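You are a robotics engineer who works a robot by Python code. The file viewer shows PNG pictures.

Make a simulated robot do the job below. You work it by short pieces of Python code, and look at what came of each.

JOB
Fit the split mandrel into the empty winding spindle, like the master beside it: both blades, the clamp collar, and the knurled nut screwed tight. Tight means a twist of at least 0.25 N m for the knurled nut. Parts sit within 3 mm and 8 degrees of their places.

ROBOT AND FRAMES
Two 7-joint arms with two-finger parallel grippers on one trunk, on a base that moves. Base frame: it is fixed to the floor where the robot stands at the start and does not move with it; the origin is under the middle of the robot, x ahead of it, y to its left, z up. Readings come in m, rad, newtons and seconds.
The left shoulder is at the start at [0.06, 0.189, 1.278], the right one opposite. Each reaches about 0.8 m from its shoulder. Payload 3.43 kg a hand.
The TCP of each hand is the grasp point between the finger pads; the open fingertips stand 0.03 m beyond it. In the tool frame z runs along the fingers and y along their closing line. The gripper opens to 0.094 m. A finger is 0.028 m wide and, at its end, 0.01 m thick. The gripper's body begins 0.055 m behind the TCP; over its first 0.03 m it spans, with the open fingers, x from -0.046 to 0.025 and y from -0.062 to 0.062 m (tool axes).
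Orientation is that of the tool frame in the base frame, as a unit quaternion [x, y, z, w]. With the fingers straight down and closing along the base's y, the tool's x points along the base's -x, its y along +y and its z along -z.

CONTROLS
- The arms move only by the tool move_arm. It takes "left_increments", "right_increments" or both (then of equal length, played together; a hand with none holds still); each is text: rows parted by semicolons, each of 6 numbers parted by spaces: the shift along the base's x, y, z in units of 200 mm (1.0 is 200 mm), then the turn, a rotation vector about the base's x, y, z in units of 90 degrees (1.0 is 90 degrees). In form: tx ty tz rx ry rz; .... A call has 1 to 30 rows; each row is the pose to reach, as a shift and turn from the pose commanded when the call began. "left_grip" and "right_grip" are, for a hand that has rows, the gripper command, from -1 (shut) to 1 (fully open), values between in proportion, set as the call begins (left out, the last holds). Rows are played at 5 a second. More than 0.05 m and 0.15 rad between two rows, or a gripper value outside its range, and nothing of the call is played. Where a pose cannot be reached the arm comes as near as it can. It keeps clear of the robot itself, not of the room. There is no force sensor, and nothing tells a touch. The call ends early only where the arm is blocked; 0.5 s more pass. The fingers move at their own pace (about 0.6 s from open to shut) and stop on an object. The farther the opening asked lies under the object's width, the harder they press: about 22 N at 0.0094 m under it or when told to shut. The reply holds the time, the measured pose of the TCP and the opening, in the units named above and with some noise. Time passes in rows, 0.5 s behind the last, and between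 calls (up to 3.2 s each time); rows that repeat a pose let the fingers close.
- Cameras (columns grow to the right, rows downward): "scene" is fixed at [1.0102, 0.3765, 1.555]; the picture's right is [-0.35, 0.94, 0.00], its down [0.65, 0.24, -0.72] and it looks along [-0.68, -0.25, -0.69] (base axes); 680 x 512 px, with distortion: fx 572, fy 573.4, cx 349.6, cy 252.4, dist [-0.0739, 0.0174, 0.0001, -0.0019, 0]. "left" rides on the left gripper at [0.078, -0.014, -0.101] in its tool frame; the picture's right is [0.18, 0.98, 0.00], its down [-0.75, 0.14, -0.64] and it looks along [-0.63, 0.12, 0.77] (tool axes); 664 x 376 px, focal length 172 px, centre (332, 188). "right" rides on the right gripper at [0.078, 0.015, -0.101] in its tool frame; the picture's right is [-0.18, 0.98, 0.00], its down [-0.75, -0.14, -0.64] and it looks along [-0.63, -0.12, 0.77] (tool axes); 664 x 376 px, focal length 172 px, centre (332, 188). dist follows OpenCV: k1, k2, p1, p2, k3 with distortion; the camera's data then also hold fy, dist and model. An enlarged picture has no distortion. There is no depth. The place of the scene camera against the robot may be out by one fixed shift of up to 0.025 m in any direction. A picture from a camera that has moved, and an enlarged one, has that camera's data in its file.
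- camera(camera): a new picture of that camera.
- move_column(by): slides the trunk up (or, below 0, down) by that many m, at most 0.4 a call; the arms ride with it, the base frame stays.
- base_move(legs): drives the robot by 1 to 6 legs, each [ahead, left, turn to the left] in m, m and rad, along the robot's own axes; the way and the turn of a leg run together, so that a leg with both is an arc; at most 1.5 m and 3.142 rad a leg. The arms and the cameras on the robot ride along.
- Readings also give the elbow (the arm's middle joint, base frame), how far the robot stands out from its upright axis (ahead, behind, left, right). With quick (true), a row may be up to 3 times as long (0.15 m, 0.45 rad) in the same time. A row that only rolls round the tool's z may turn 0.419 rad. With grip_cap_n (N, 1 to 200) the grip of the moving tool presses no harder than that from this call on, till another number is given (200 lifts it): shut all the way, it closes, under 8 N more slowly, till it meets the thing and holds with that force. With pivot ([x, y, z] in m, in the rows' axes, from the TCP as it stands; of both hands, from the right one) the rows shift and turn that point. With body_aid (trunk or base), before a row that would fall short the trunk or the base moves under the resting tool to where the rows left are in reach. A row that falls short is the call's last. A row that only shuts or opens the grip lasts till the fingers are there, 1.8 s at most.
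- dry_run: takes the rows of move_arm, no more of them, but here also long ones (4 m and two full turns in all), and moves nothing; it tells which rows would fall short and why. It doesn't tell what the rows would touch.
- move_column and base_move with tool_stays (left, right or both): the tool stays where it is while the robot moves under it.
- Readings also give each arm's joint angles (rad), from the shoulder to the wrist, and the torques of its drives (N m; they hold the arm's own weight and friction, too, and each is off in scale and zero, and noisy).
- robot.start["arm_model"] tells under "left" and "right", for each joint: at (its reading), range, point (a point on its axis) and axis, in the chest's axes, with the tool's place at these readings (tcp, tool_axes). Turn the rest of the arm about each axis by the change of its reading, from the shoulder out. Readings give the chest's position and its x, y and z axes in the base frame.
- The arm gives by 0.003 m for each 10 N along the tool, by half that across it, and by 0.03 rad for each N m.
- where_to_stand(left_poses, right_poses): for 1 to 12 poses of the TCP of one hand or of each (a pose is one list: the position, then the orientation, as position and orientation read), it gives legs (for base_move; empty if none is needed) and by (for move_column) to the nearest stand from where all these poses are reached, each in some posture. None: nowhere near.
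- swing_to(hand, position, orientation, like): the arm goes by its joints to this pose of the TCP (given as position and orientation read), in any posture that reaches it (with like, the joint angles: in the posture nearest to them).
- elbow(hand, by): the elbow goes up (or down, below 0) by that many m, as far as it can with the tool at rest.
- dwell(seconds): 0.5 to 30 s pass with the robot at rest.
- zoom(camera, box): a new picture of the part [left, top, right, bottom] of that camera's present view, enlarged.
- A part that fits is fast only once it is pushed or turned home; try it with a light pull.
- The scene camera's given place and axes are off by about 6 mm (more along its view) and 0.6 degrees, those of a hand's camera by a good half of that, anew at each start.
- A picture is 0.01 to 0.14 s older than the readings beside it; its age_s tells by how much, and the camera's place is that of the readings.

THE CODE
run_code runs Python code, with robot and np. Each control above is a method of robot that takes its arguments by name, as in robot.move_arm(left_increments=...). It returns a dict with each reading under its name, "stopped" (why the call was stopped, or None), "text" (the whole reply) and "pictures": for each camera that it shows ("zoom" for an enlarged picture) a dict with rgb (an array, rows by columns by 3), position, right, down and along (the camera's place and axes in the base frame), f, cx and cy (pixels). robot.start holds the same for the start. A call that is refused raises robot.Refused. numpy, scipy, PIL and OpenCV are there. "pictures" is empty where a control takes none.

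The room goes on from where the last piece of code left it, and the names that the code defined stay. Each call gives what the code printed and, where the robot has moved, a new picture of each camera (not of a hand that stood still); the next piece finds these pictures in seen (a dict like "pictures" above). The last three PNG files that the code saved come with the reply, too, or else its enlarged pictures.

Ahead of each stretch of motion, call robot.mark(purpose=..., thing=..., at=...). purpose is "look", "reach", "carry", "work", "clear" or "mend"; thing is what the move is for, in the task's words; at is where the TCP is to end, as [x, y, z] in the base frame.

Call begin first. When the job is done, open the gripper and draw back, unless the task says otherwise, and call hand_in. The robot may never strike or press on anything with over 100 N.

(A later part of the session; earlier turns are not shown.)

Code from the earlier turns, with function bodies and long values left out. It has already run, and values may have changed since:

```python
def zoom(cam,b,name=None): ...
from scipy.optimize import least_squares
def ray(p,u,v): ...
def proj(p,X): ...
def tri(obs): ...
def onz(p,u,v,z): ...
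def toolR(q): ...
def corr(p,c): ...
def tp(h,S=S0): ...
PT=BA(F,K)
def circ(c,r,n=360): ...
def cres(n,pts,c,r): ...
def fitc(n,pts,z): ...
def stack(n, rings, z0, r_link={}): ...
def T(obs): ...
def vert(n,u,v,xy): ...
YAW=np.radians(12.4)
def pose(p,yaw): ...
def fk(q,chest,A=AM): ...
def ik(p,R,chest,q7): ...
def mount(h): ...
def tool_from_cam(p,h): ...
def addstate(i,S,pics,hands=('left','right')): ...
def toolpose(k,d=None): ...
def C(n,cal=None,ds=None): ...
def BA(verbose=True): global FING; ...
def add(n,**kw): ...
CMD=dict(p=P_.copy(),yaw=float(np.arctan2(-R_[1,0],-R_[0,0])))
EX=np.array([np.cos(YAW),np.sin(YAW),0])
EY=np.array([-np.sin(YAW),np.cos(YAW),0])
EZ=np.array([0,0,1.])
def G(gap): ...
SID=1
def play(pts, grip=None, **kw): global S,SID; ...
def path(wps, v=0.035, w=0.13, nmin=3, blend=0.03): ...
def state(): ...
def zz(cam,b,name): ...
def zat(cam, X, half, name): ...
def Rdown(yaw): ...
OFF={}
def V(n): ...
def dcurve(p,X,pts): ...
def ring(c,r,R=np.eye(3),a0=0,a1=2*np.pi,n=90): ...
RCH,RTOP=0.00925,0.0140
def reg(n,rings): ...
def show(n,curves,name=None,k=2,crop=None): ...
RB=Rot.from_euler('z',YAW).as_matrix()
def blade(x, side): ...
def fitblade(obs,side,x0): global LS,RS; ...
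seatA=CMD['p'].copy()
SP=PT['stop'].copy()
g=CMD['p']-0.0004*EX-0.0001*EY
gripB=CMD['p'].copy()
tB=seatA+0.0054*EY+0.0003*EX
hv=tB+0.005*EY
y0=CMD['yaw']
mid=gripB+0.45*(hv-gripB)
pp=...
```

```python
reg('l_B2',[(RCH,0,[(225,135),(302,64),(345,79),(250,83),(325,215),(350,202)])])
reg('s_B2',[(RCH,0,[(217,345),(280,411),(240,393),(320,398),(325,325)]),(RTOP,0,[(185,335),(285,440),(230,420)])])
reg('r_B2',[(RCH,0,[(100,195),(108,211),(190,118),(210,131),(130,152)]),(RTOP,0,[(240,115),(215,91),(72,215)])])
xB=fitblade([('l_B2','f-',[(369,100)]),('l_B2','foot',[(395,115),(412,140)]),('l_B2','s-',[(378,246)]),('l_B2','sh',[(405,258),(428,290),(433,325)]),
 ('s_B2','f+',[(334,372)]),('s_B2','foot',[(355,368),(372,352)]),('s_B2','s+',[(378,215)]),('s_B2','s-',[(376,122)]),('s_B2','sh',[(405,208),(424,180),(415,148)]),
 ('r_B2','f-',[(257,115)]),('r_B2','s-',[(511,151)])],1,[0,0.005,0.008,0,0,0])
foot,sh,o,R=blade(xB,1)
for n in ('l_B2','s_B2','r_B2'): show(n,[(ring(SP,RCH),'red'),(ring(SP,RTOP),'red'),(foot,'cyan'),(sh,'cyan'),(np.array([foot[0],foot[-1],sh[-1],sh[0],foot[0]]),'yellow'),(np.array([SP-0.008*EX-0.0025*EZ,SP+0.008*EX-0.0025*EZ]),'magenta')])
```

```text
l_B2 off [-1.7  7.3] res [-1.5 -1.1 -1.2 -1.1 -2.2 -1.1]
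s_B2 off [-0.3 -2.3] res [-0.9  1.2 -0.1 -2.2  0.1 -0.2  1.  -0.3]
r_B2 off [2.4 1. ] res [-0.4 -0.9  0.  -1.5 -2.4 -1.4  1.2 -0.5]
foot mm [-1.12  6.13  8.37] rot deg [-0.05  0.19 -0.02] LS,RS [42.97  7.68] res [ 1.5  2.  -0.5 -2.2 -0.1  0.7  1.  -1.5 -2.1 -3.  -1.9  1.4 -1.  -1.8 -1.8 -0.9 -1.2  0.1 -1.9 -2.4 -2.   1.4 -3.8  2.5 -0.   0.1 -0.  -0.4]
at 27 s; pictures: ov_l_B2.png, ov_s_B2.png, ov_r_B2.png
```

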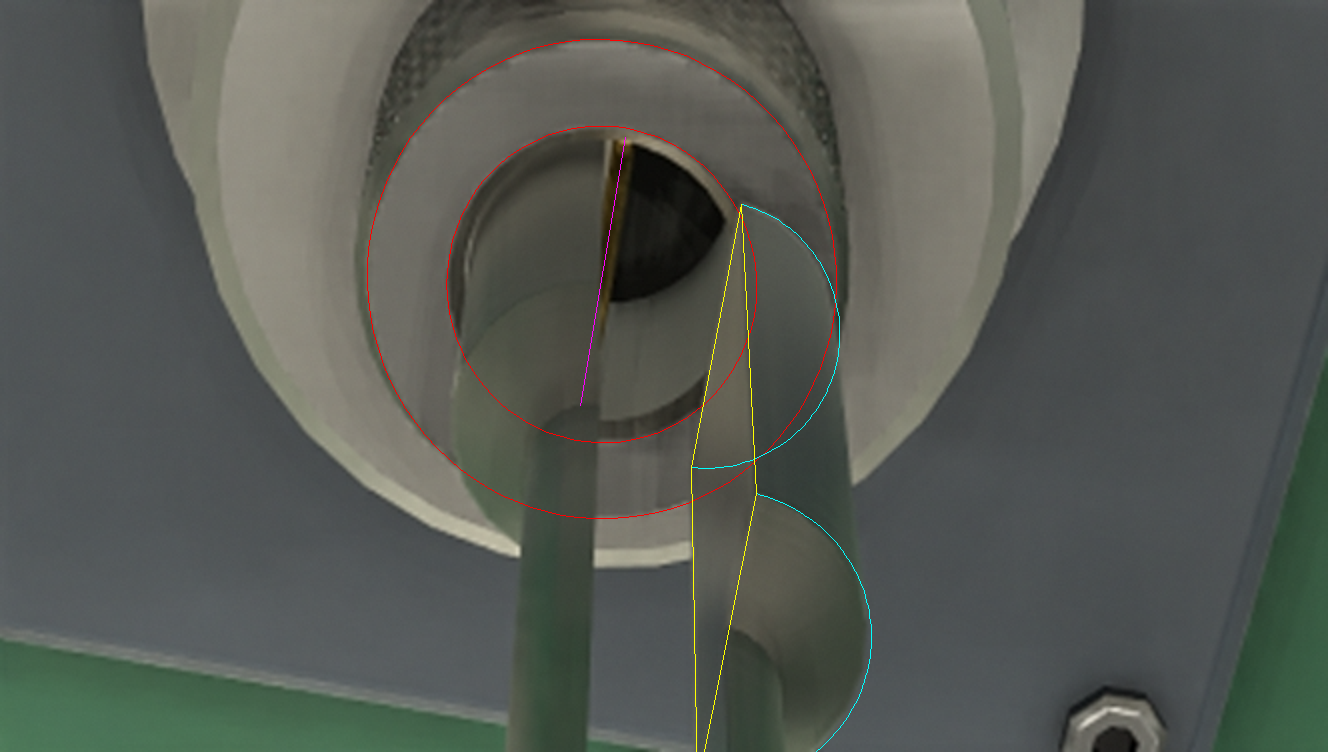

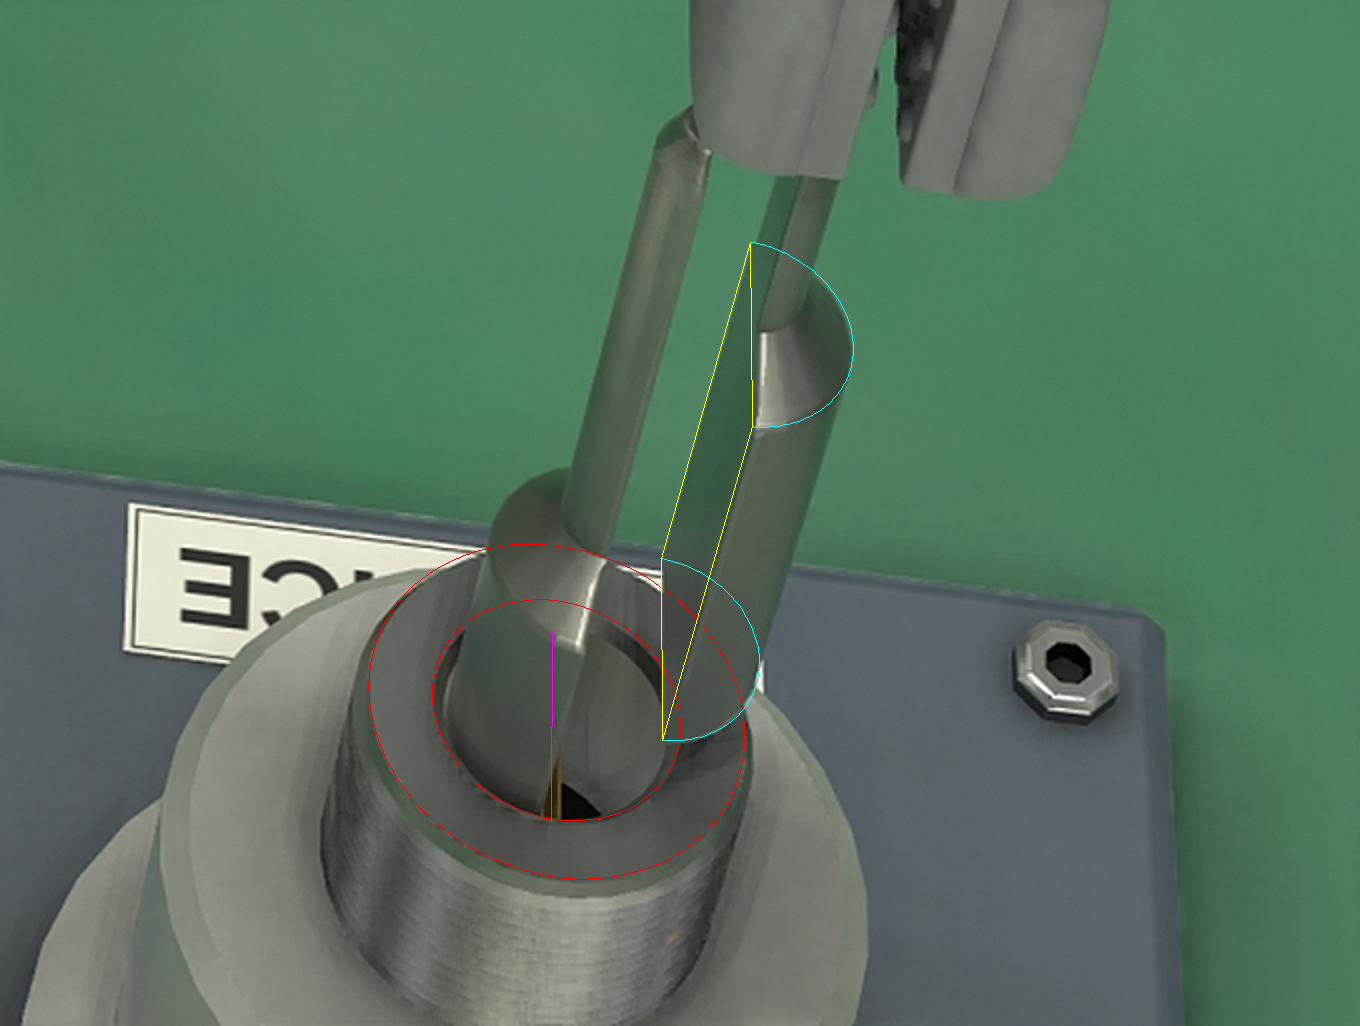

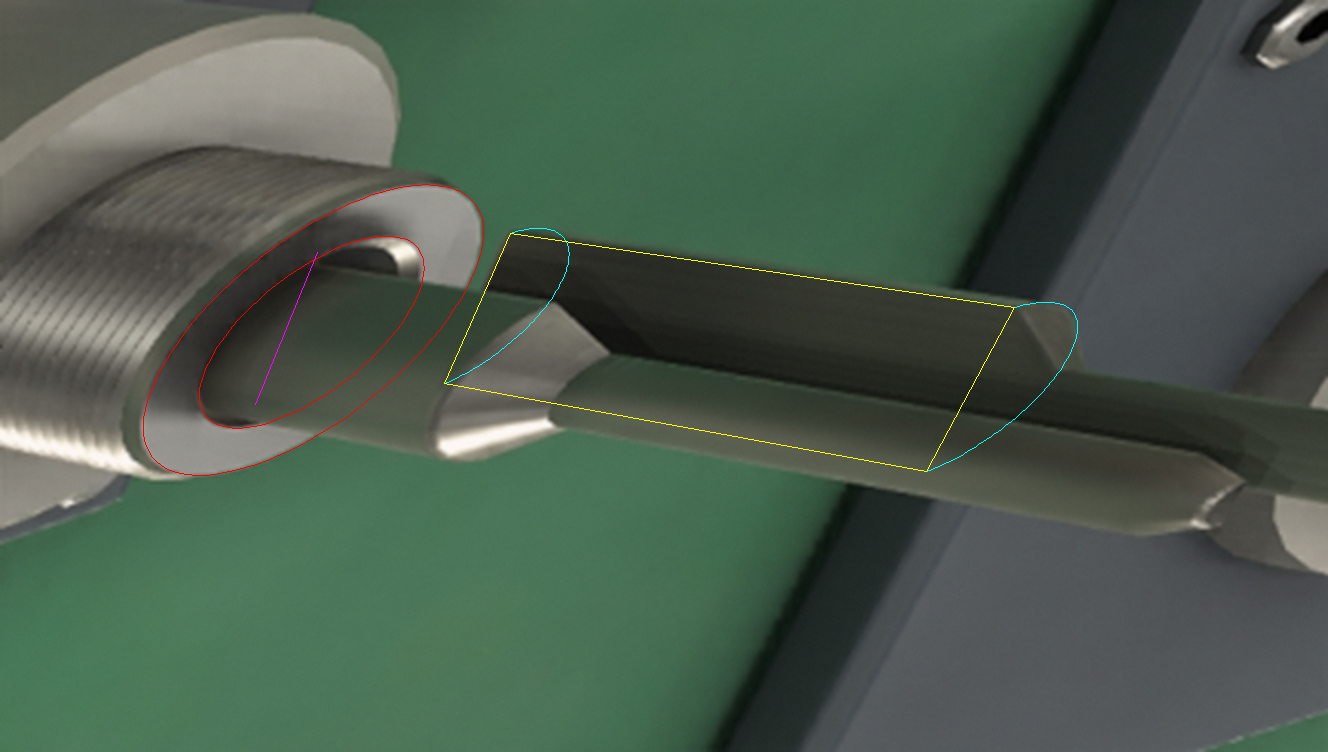

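```python
hovB=CMD['p'].copy()
d=0.0011*EX-0.0054*EY
play([[*(hovB+0.45*d-0.0015*EZ),YAW],[*(hovB+0.9*d-0.004*EZ),YAW],[*(hovB+d-0.006*EZ),YAW],[*(hovB+d-0.007*EZ),YAW]])
zat('left',SP+[0,0,0.010],24,'l_B3');zat('scene',SP+[0,0,0.016],26,'s_B3');zat('right',SP+[0,0,0.02],30,'r_B3');
```

```text
t 28.5 stopped None cmd [0.5994 0.3799 1.017 ] 12.4 err mm [-1.1 -0.1  0.3] rot [0.0016 0.0042 0.    ] gap 0.0023
   q [0.567, 0.71, 0.403, 1.482, -0.007, 0.548, -0.344] tau [0.58, -14.46, -8.14, -3.19, 0.12, -0.03, -0.04] chest [0.1754, -0.0396, 1.278]
at 28 s; pictures: scene, left, 101_zoom.png, 102_zoom.png, 103_zoom.png
```

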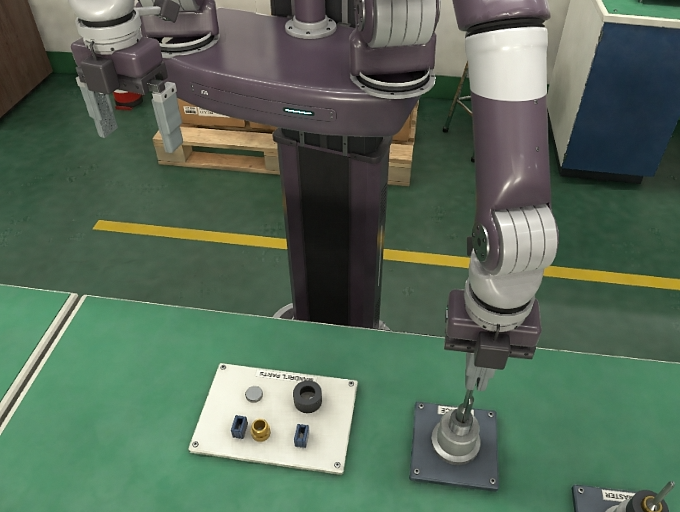

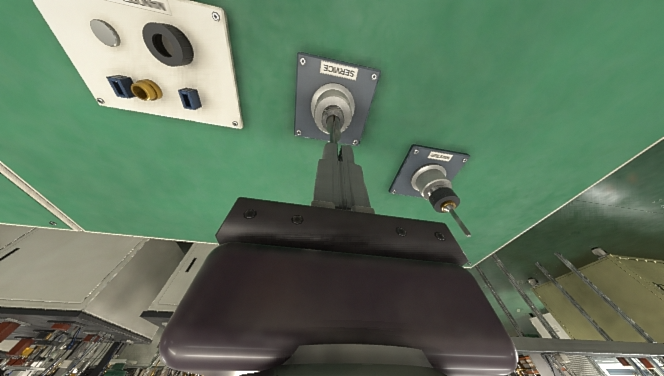

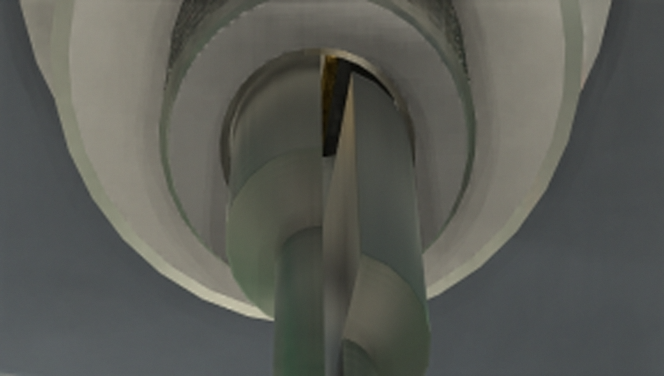

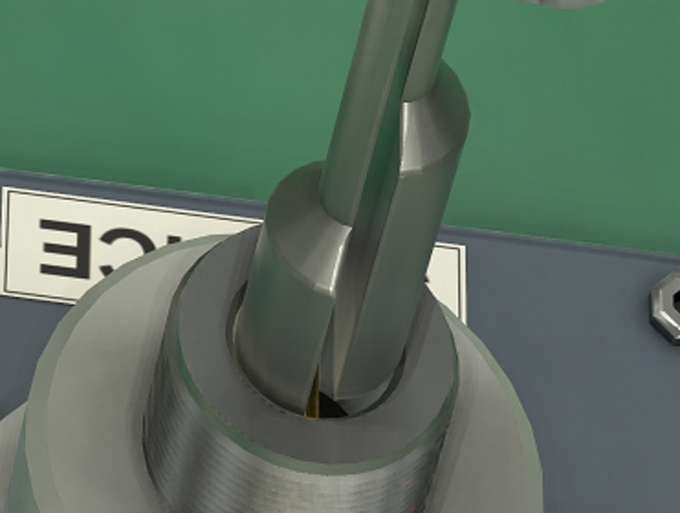

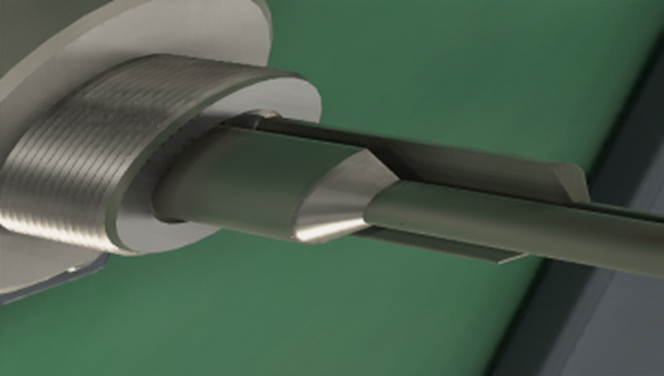

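```python
reg('l_B3',[(RCH,0,[(220,148),(320,48),(255,72),(380,72),(414,135)])])
reg('s_B3',[(RCH,0,[(227,320),(315,418),(260,395),(365,411),(402,368)]),(RTOP,0,[(178,310),(320,462),(240,435),(453,360)])])
reg('r_B3',[(RCH,0,[(151,203),(165,222),(262,108),(180,157),(230,118)]),(RTOP,0,[(321,105),(290,77),(116,225),(145,253)])])
xB3=fitblade([('l_B3','f-',[(353,71)]),('l_B3','foot',[(385,90),(405,120)]),('l_B3','s-',[(359,252)]),('l_B3','sh',[(395,268),(420,298),(431,345)]),
 ('s_B3','f+',[(334,400)]),('s_B3','foot',[(365,393),(390,373)]),('s_B3','s+',[(400,173)]),('s_B3','sh',[(440,163),(469,120),(455,75)]),
 ('r_B3','s+',[(497,263)]),('r_B3','s-',[(553,165)])],1,[0,0.001,0.002,0,0,0])
```

```text
l_B3 off [-4.7  3. ] res [-1.6  0.9 -0.2 -0.6 -1.5]
s_B3 off [-0.5 -1.3] res [-2.5 -1.1 -0.6 -1.1 -1.4  0.3  0.4  2.6  0.6]
r_B3 off [2.4 1.6] res [ 0.  -1.4  0.7 -2.6 -0.3 -1.2  0.6  1.2  0.4]
foot mm [-0.35  1.07  1.52] rot deg [-0.04  0.3   0.38] LS,RS [43.12  7.82] res [-2.6  0.4 -0.3 -1.8  1.   2.8  2.2 -0.5 -3.1 -1.4 -2.2 -0.5 -2.6 -4.1 -1.7  0.6 -0.6 -2.8  0.8 -2.  -5.7 -1.9 -0.   0.2  0.2  0.1]
at 28 s; pictures: none, as the robot has not moved
```

```python
t=CMD['p']+0.0003*EX-0.00055*EY
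play([[*(t-d*EZ),YAW] for d in (0.001,0.003,0.006,0.0087)])
zat('left',SP+[0,0,0.010],24,'l_B4');zat('scene',SP+[0,0,0.045],42,'s_B4');zat('right',SP+[0,0,0.045],42,'r_B4');
foot,sh,o,R=blade(np.array([0,0.0004,-0.007,0,0,0]),1)
print(proj(C('s_B4'),sh[[0,-1]]),proj(C('r_B4'),sh[[0,-1]])+[2,1])
```

```text
t 29.7 stopped None cmd [0.5999 0.3794 1.0083] 12.4 err mm [-0.2  0.3  0.5] rot [0.0016 0.0042 0.    ] gap 0.0023
   q [0.564, 0.73, 0.41, 1.475, -0.009, 0.531, -0.339] tau [-0.21, -14.26, -8.24, -3.21, 0.0, 0.05, 0.04] chest [0.1753, -0.0396, 1.278]
[[337.7373 328.4558]
 [337.4458 243.7086]] [[276.7349 214.5277]
 [310.1434 145.6306]]
at 30 s; pictures: scene, left, 106_zoom.png, 107_zoom.png, 108_zoom.png
```

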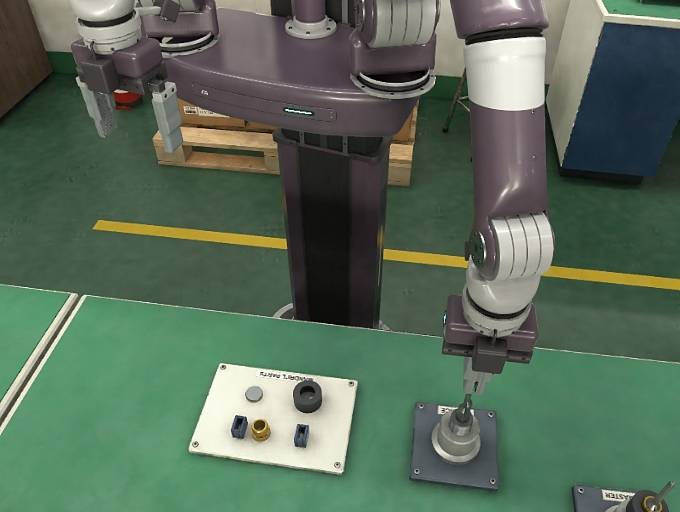

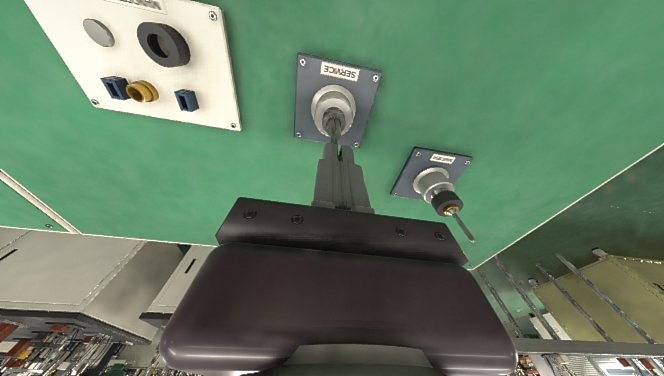

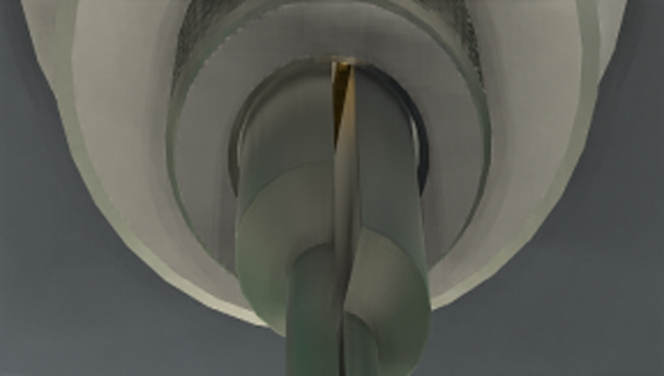

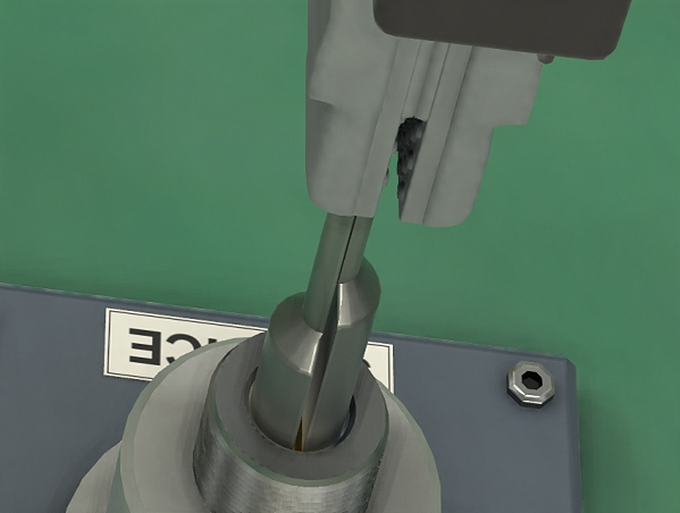

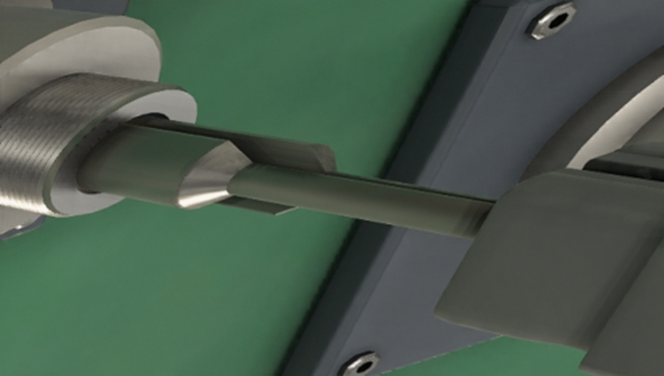

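```python
relB=CMD['p'].copy()
robot.mark(purpose='clear',thing='second blade',at=[float(x) for x in relB])
play([[*relB,YAW]],grip=G(0.007))
zat('left',SP+[0,0,0.010],24,'l_B5');zat('scene',SP+[0,0,0.045],42,'s_B5');zat('right',SP+[0,0,0.045],42,'r_B5');
```

```text
t 30.4 stopped None cmd [0.5999 0.3794 1.0083] 12.4 err mm [0.2 1.7 0.9] rot [0.0011 0.0082 0.    ] gap 0.0068
   q [0.565, 0.733, 0.408, 1.47, -0.007, 0.534, -0.34] tau [0.35, -14.72, -7.75, -2.89, 0.05, -0.08, 0.0] chest [0.1753, -0.0397, 1.278]
at 30 s; pictures: scene, left, 111_zoom.png, 112_zoom.png, 113_zoom.png
```

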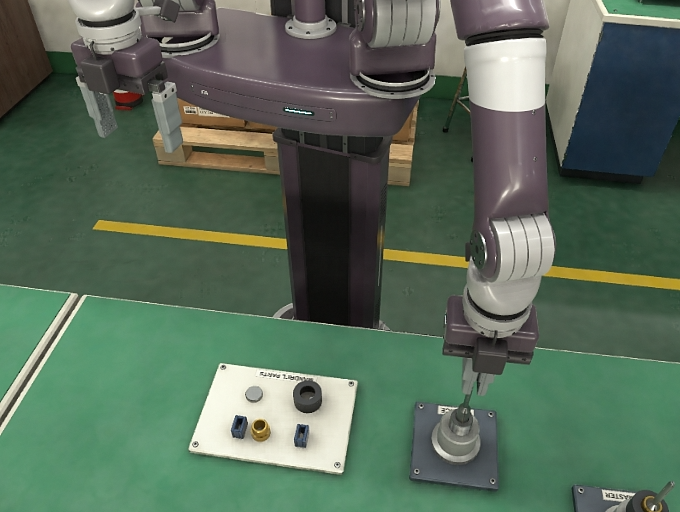

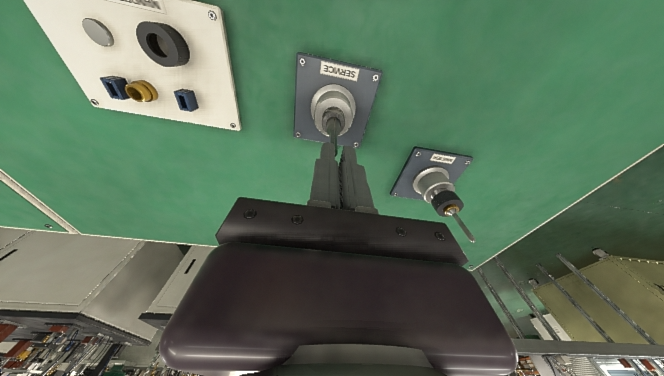

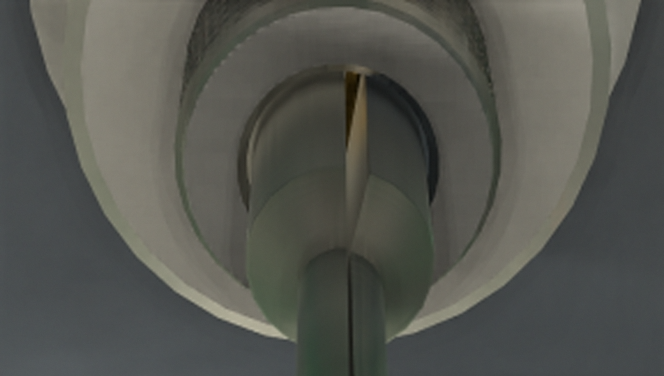

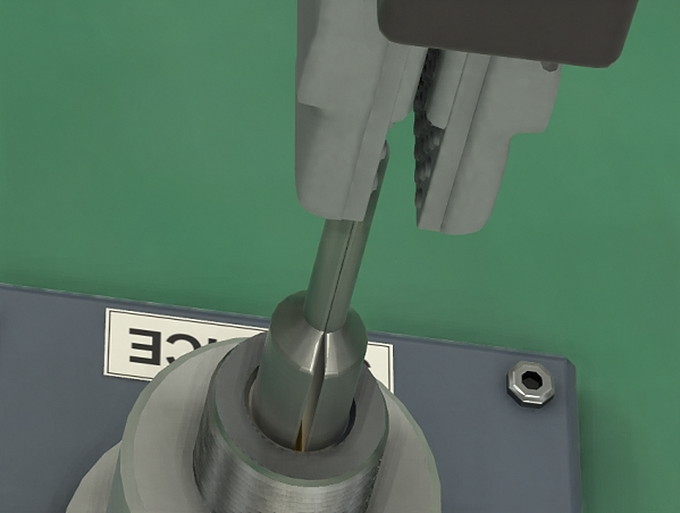

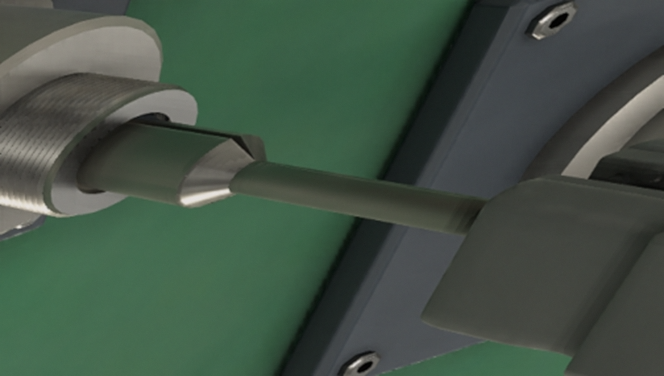

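```python
def fitrings(obs,x0,names):
    # obs: (pic, pts, fn(x)->(dz,r)); x[:3]=centre of base
    def res(x):
        return np.concatenate([dcurve(V(n),ring(x[:3]+[0,0,f(x)[0]],f(x)[1]),np.array(pts,float))/V(n)['f']*np.linalg.norm(V(n)['position']-x[:3])*1000 for n,pts,f in obs])
    s=least_squares(res,x0,x_scale=0.001);print(s.x[:3],dict(zip(names,(s.x[3:]*1000).round(2))),'res mm',np.abs(s.fun).max().round(2),s.fun.std().round(2));return s.x
xc=fitrings([('col',[(325,434),(260,418),(215,372),(400,415),(455,370),(483,305)],lambda x:(0,x[3])),
 ('col',[(187,262),(215,335),(260,370),(320,381),(400,358),(455,300),(474,230),(460,175)],lambda x:(x[4],x[3])),
 ('col',[(229,190),(255,132),(330,104),(385,122),(407,172),(380,235),(310,265),(250,245)],lambda x:(x[5],x[6])),
 ('l_tr_2',[(429,183),(467,145),(510,192),(472,231)],lambda x:(x[5],x[6])),
 ('l_tr_2',[(490,90),(530,108),(551,160)],lambda x:(0,x[3])),
 ('l_trB',[(342,202),(361,181),(380,202),(360,222)],lambda x:(x[5],x[6]))],[0.679,0.114,0.827,0.0135,0.01,0.022,0.0083],['Rf','hf','H','Rb'])
xn=fitrings([('nut',[(335,455),(400,444),(470,395),(505,335),(200,390),(175,340)],lambda x:(0,x[3])),
 ('nut',[(159,205),(190,115),(260,65),(340,50),(440,78),(495,145),(507,200),(470,295),(400,340),(330,352),(200,300)],lambda x:(x[4],x[3])),
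 ('nut',[(237,200),(270,138),(335,116),(400,138),(427,197),(395,262),(330,282),(265,258)],lambda x:(x[4],x[5])),
 ('l_nut_2',[(83,228),(180,342),(277,220),(180,104)],lambda x:(x[4],x[3])),
 ('l_nut_2',[(127,230),(180,164),(232,225),(178,293)],lambda x:(x[4],x[5])),
 ('l_trB',[(182,305),(232,349),(277,310)],lambda x:(x[4],x[3]))],[0.606,0.155,0.827,0.021,0.023,0.0116],['R','H','Ri'])
# master: nut and collar heights over its spindle top
MS=np.array([*PT['mtip'][:2],SP[2]+0.0002])
xm=fitrings([('ma2',[(2,340),(40,255),(160,207),(290,240),(450,420),(488,500),(50,490)],lambda x:(0,x[3])),
 ('l_ma1',[(345,265),(375,282),(410,272),(445,230),(425,208),(380,218)],lambda x:(0,x[3])),
 ('r_ma2',[(218,222),(245,233),(330,205),(407,132),(380,122),(290,155)],lambda x:(0,x[3])),
 ('r_ma2',[(140,178),(160,145),(230,100),(290,86)],lambda x:(-x[6],x[3])),
 ('ma2',[(178,365),(215,318),(245,312),(372,440),(350,485),(290,495),(215,445)],lambda x:(x[4],x[5]))],[*MS[:2],0.912,0.021,0.008,0.0083,0.023],['R','collar top over nut top','Rb','H'])
print('nut top over spindle top',xm[2]-MS[2])
```

```text
[0.6803 0.1148 0.8287] {'Rf': np.float64(13.45), 'hf': np.float64(10.16), 'H': np.float64(22.02), 'Rb': np.float64(8.25)} res mm 0.84 0.23
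[0.6077 0.1559 0.829 ] {'R': np.float64(21.1), 'H': np.float64(22.14), 'Ri': np.float64(11.44)} res mm 2.61 0.54
[0.6473 0.6138 0.9143] {'R': np.float64(20.75), 'collar top over nut top': np.float64(7.47), 'Rb': np.float64(8.17), 'H': np.float64(23.0)} res mm 2.4 0.86
nut top over spindle top 0.015503565151299692
at 30 s; pictures: none, as the robot has not moved
```

```python
COL=np.array([0.6802,0.1147,0.8283]);NUT=np.array([0.6075,0.1560,0.8285])
gc=COL+np.array([0.0007,0.0003,0]);yc=YAW-np.pi/2
robot.mark(purpose='reach',thing='clamp collar',at=[float(gc[0]),float(gc[1]),0.8705])
pp=path([[relB[0],relB[1],1.035,YAW],[gc[0]-0.02,gc[1]+0.06,0.99,yc+0.35],[gc[0],gc[1],0.93,yc],[gc[0],gc[1],0.8703,yc]],w=0.145,blend=0.02);print(len(pp))
play(pp,grip=G(0.036))
zat('left',COL+[0,0,0.015],45,'l_C0');zat('scene',COL+[0,0,0.02],32,'s_C0');zat('scene',SP+[0,0,0.05],42,'s_B6');
```

```text
16
t 34.1 stopped None cmd [0.6809 0.115  0.8703] -77.6 err mm [-1.5 -1.2  2.1] rot [0.0028 0.0003 0.0018] gap 0.0365
   q [-0.077, 1.161, 0.368, 1.206, -0.01, 0.403, -1.265] tau [0.55, -16.7, -7.14, -2.23, 0.05, -0.13, -0.01] chest [0.1746, -0.0407, 1.2784]
at 34 s; pictures: scene, left, 116_zoom.png, 117_zoom.png, 118_zoom.png
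```

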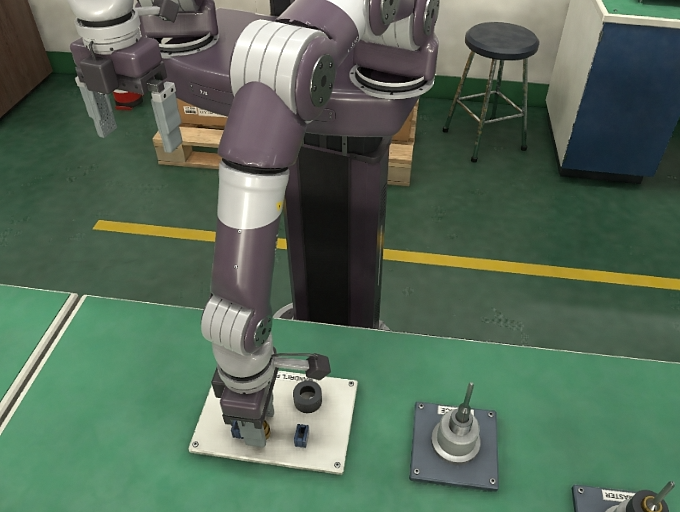

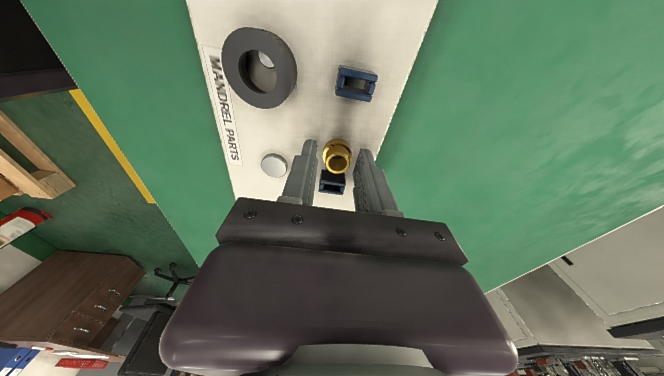

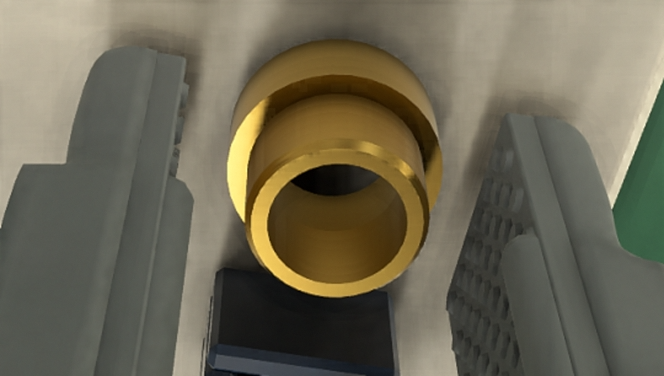

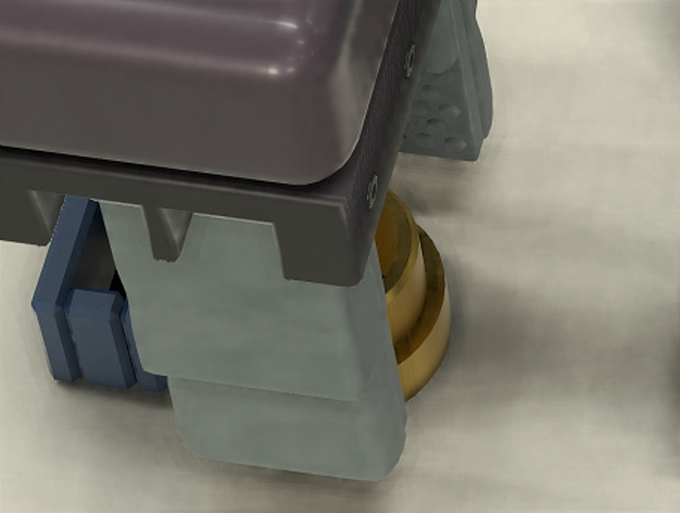

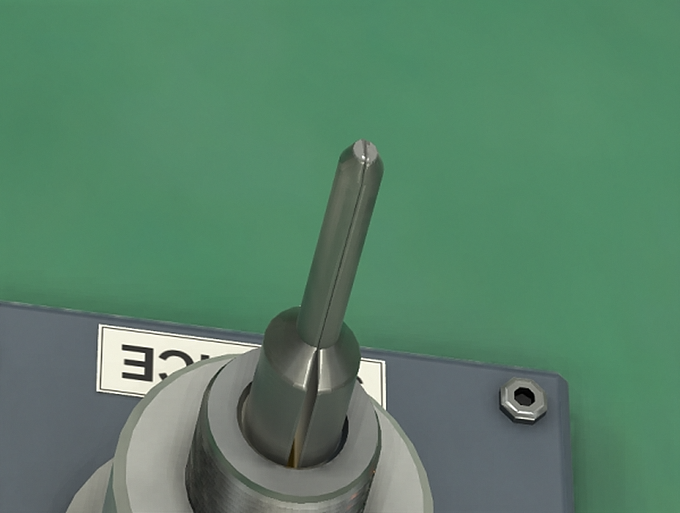

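```python
x=fitrings([('l_C0',[(268,225),(300,177),(345,164),(390,183),(408,222),(385,268),(340,284),(290,268)],lambda x:(0.022,0.00825)),
 ('l_C0',[(340,39),(290,52),(390,55),(425,90),(250,85)],lambda x:(0,0.01345)),('l_C0',[(227,170),(250,112),(335,74),(410,102),(442,160)],lambda x:(0.01016,0.01345))],COL,[])
P,R=toolpose((SID,'left'));print(P,'collar base in tool',R.T@(x-P)*1000,'by world',R.T@(COL-P)*1000)
zz('left',[205,15,315,120],'l_N0')
```

```text
[0.6808 0.1142 0.828 ] {} res mm 0.33 0.17
[0.6794 0.1139 0.8715] collar base in tool [-0.0815  1.3659 43.5667] by world [ 0.5335  0.9288 43.2326]
at 34 s; pictures: 120_zoom.png
```

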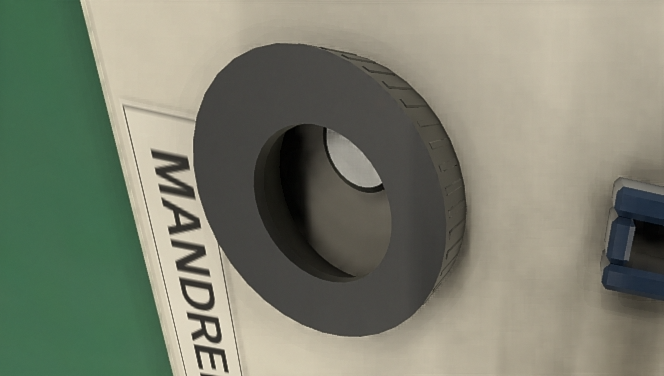

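```python
t=CMD['p']+0.0012*EX-0.0014*EZ
play([[*t,yc],[*t,yc],[*t,yc]],grip=-1)
gripC=CMD['p'].copy()
zat('left',COL+[0,0,0.015],45,'l_C1');
```

```text
t 34.9 stopped None cmd [0.6821 0.1153 0.8689] -77.6 err mm [-1.2 -1.3  3.2] rot [0.0013 0.0016 0.0018] gap 0.0206
   q [-0.075, 1.168, 0.363, 1.197, -0.007, 0.412, -1.269] tau [0.52, -15.89, -6.93, -2.46, 0.03, -0.34, 0.01] chest [0.1741, -0.0409, 1.2784]
at 35 s; pictures: scene, left, 122_zoom.png
```

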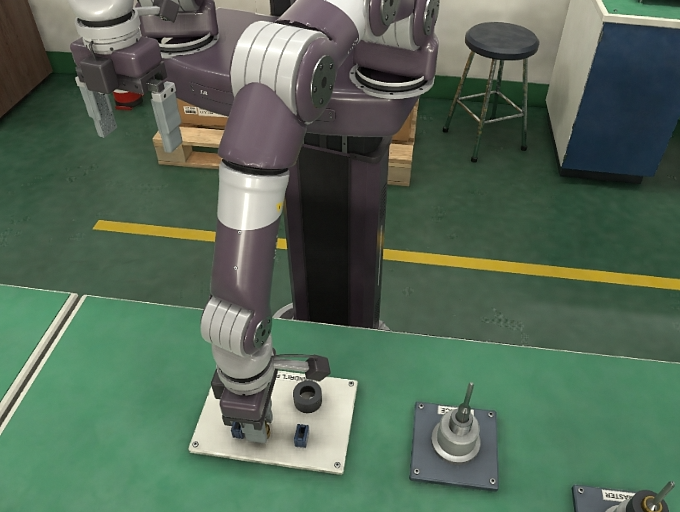

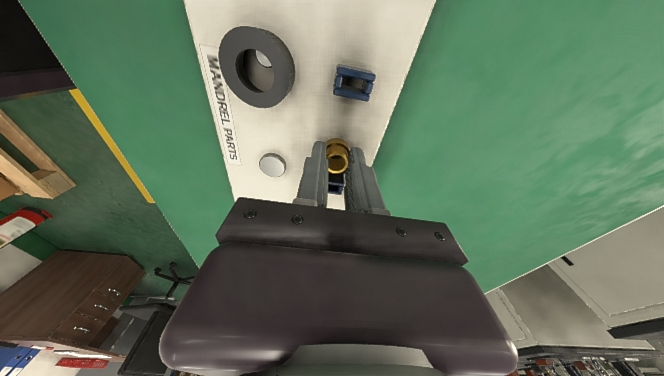

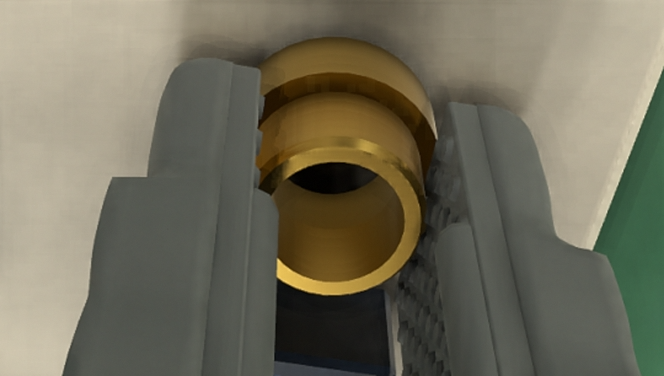

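```python
AX=np.array([0.5987,0.3772,0])
robot.mark(purpose='carry',thing='clamp collar',at=[0.5987,0.3772,0.941])
pp=path([[gripC[0],gripC[1],0.92,yc],[0.635,0.27,1.045,YAW-0.4],[AX[0],AX[1],1.05,YAW],[AX[0],AX[1],1.027,YAW]],w=0.145,blend=0.025);print(len(pp))
play(pp)
TIP=SP+[0,0,0.0792]
zat('left',TIP+[0,0,0.01],40,'l_C2');zat('scene',TIP+[0,0,0.005],32,'s_C2');zat('right',TIP+[0,0,0.0],36,'r_C2');
```

```text
15
t 38.4 stopped None cmd [0.5987 0.3772 1.027 ] 12.4 err mm [-3.3  1.5  3.4] rot [0.0013 0.0062 0.004 ] gap 0.0206
   q [0.564, 0.686, 0.377, 1.525, -0.009, 0.557, -0.337] tau [0.54, -14.96, -7.87, -2.78, 0.07, -0.03, -0.02] chest [0.1755, -0.0397, 1.2786]
at 38 s; pictures: scene, left, 125_zoom.png, 126_zoom.png, 127_zoom.png
```

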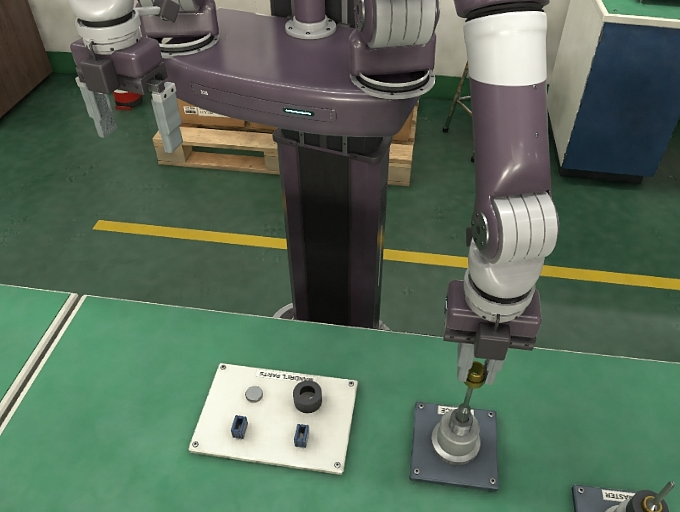

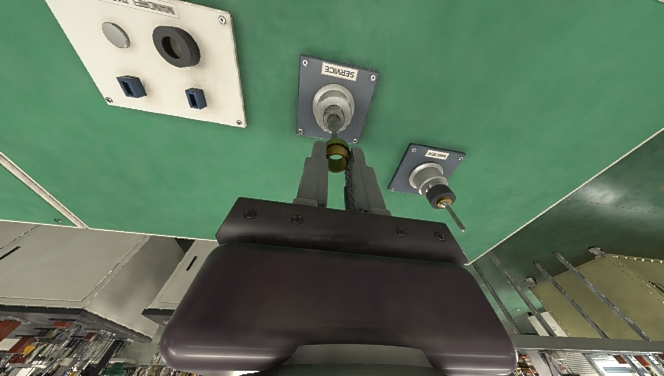

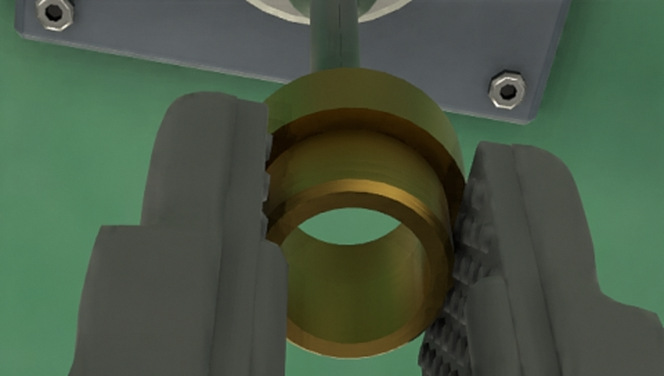

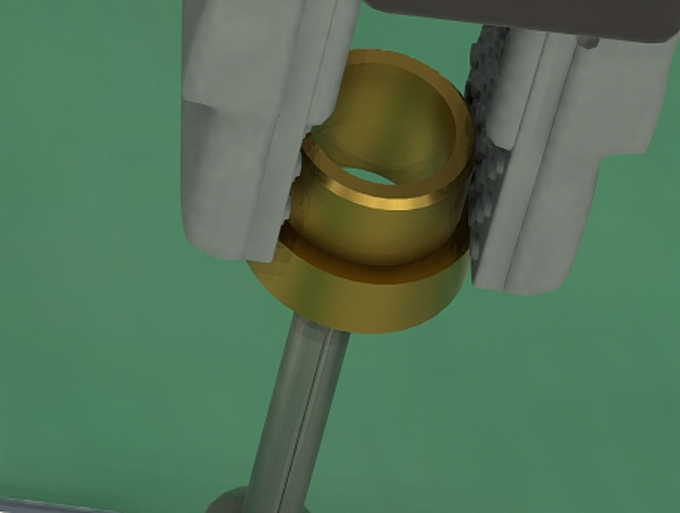

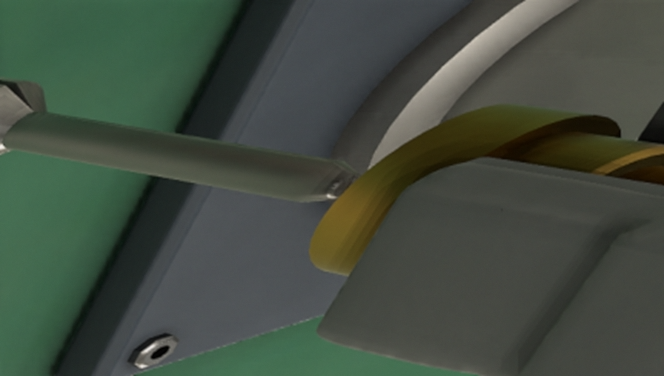

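```python
def regp(n,pp):
    OFF[n]=(0,0);d=np.array([np.array(uv)-proj(V(n),X) for X,uv in pp]);OFF[n]=d.mean(0);print(n,'off',OFF[n].round(1),(d-d.mean(0)).round(1).ravel())
regp('l_C2',[(PT['sBL'],(55,12)),(PT['sBR'],(507,90))])
mBL=onz(V('r_A6'),281,349,PT['mTL'][2])
regp('r_C2',[(mBL,(157,351))]);OFF['s_C2']=(0,0)
x=fitrings([('l_C2',[(350,68),(300,77),(400,79),(445,115)],lambda x:(0,0.01345)),('l_C2',[(350,108),(290,122),(410,122),(450,160)],lambda x:(0.01016,0.01345)),
 ('l_C2',[(355,207),(305,222),(405,225),(428,275),(405,325),(355,343),(300,322)],lambda x:(0.022,0.00825)),
 ('s_C2',[(370,333),(300,316),(260,282),(430,318),(460,285)],lambda x:(0,0.01345)),('s_C2',[(380,284),(320,270),(440,268)],lambda x:(0.01016,0.01345)),('s_C2',[(385,63),(435,90),(456,135),(435,175),(385,185),(330,165)],lambda x:(0.022,0.00825)),
 ('r_C2',[(309,250),(330,208),(390,152),(450,118),(500,105)],lambda x:(0,0.01345))],TIP+[0,0,0.008],[])
print(RB.T@(x-SP)*1000)
for n in ('l_C2','s_C2','r_C2'): show(n,[(ring(x,0.01345),'red'),(ring(x+0.01016*EZ,0.01345),'red'),(ring(x+0.022*EZ,0.00825),'cyan'),(ring(TIP,0.002),'yellow'),(ring(TIP-0.02*EZ,0.004),'yellow')],k=1)
```

```text
l_C2 off [ 5.6 -2.6] [ 0.3  0.6 -0.3 -0.6]
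r_C2 off [ 7.5 -5.5] [0. 0.]
[0.596  0.3782 0.9867] {} res mm 0.74 0.27
[-0.5449  0.9755 88.1178]
at 38 s; pictures: ov_l_C2.png, ov_s_C2.png, ov_r_C2.png
```

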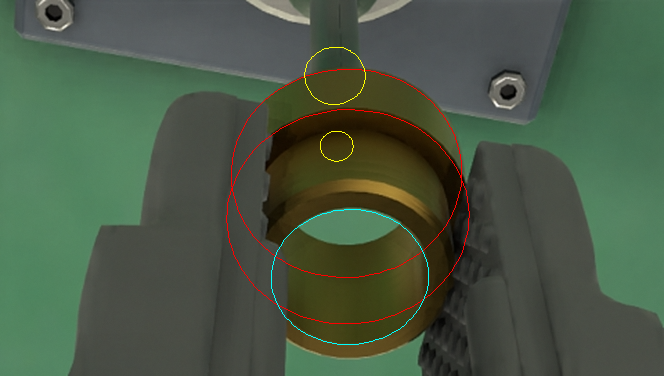

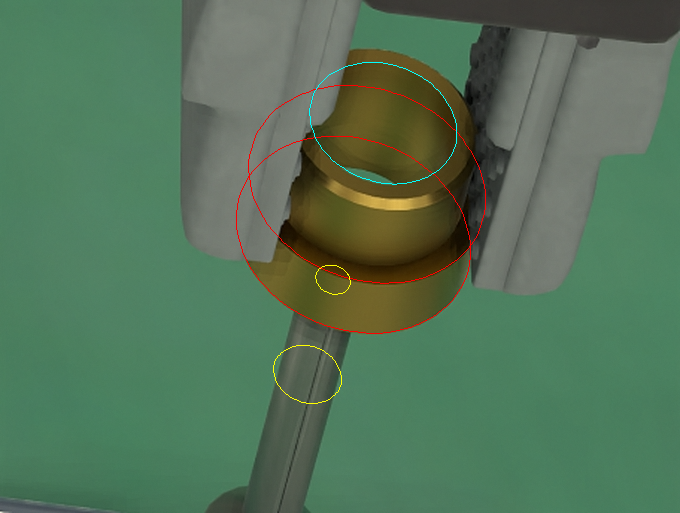

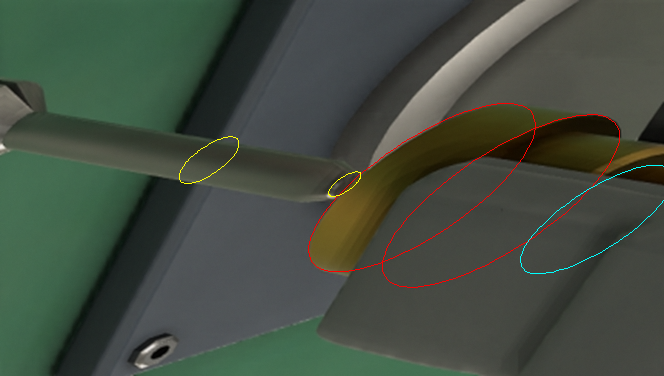

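```python
t=CMD['p']+0.0003*EX-0.0008*EY
play(path([[t[0],t[1],1.018,YAW],[t[0],t[1],1.027-0.0625,YAW]],v=0.018,blend=0.004))
zat('left',SP+[0,0,0.022],40,'l_C3');zat('scene',SP+[0,0,0.022],32,'s_C3');zat('right',SP+[0,0,0.02],30,'r_C3');
```

```text
t 40.0 stopped None cmd [0.5992 0.3765 0.9645] 12.4 err mm [-1.5  0.   1.9] rot [-0.0006  0.006   0.002 ] gap 0.0206
   q [0.559, 0.838, 0.414, 1.436, -0.01, 0.454, -0.33] tau [0.27, -15.78, -7.8, -2.46, 0.02, -0.04, 0.02] chest [0.1754, -0.0393, 1.2786]
at 40 s; pictures: scene, left, 130_zoom.png, 131_zoom.png, 132_zoom.png
```

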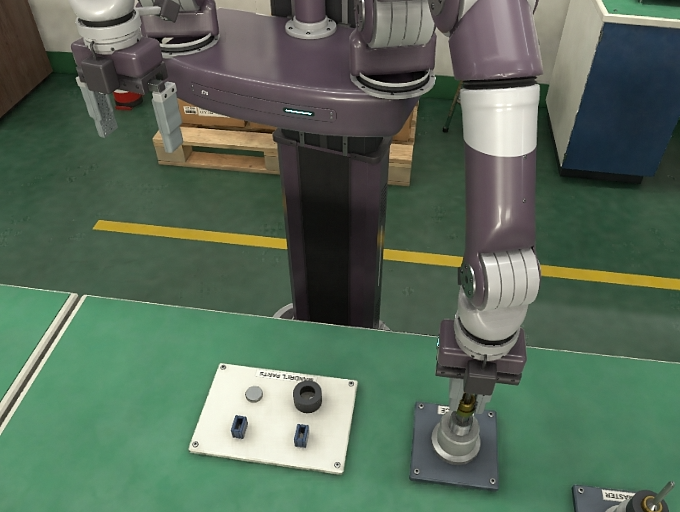

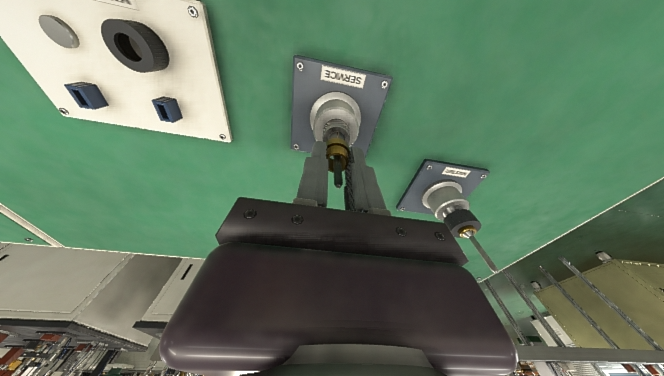

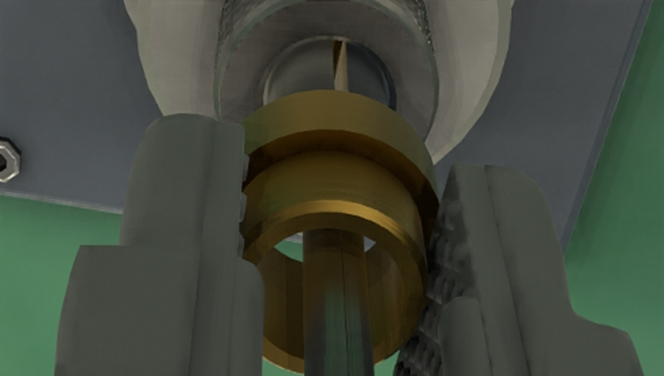

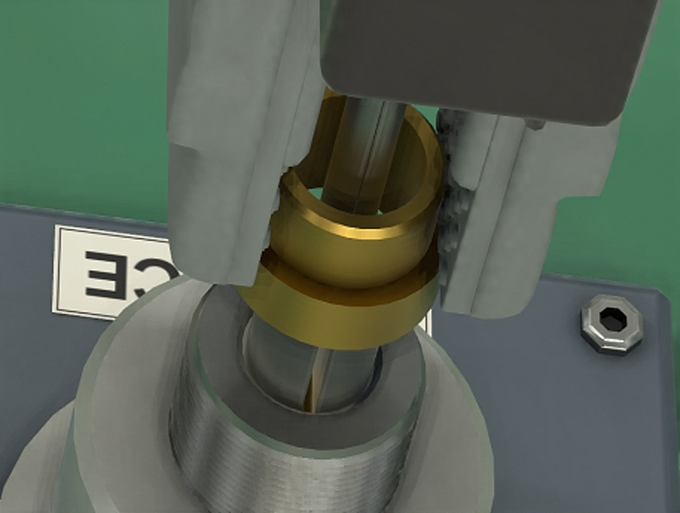

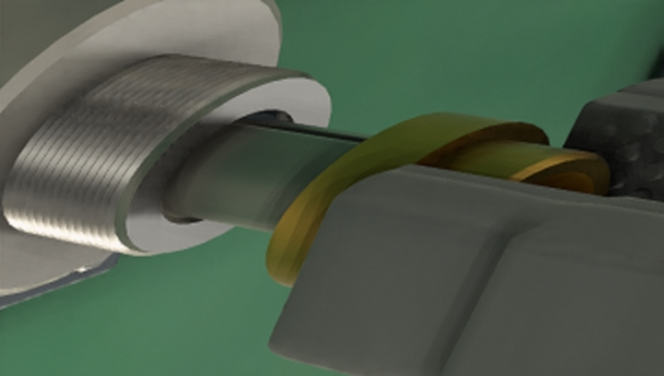

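```python
reg('l_C3',[(RCH,0,[(263,100),(285,52),(335,35),(378,55),(397,100)]),(RTOP,0,[(225,95),(433,95)])])
reg('s_C3',[(RCH,0,[(242,350),(315,414),(270,396),(360,403),(382,365)]),(RTOP,0,[(198,335),(320,447),(245,420),(420,375)])])
reg('r_C3',[(RCH,0,[(162,205),(177,222),(272,110),(292,120),(195,153)]),(RTOP,0,[(331,107),(300,78),(127,225),(155,253)])])
x=fitrings([('l_C3',[(325,90),(275,100),(380,103),(420,140)],lambda x:(0,0.01345)),('l_C3',[(325,130),(265,145),(385,144),(425,182)],lambda x:(0.01016,0.01345)),
 ('l_C3',[(330,227),(280,243),(380,245),(403,295),(385,340),(280,345)],lambda x:(0.022,0.00825)),
 ('s_C3',[(340,350),(275,333),(240,295),(400,336),(432,303)],lambda x:(0,0.01345)),('s_C3',[(350,306),(290,290),(410,291)],lambda x:(0.01016,0.01345)),('s_C3',[(423,160),(405,202),(355,215),(305,190)],lambda x:(0.022,0.00825)),
 ('r_C3',[(267,260),(285,217),(345,160),(400,124),(445,112)],lambda x:(0,0.01345))],SP+[0,0,0.025],[])
print(RB.T@(x-SP)*1000)
```

```text
l_C3 off [-1.7  2.9] res [-4.1 -0.1  1.4 -0.8 -2.8 -2.2 -3.1]
s_C3 off [ 0.9 -2.7] res [-3.9  1.  -0.5  0.7 -1.7  1.  -0.5  0.5 -1.4]
r_C3 off [12.3 -2.8] res [-0.7 -2.3 -0.3 -1.9 -2.6 -0.5  0.9  0.6  0.1]
[0.598  0.3768 0.9231] {} res mm 1.27 0.44
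[ 1.098  -0.8699 24.4878]
at 40 s; pictures: none, as the robot has not moved
```

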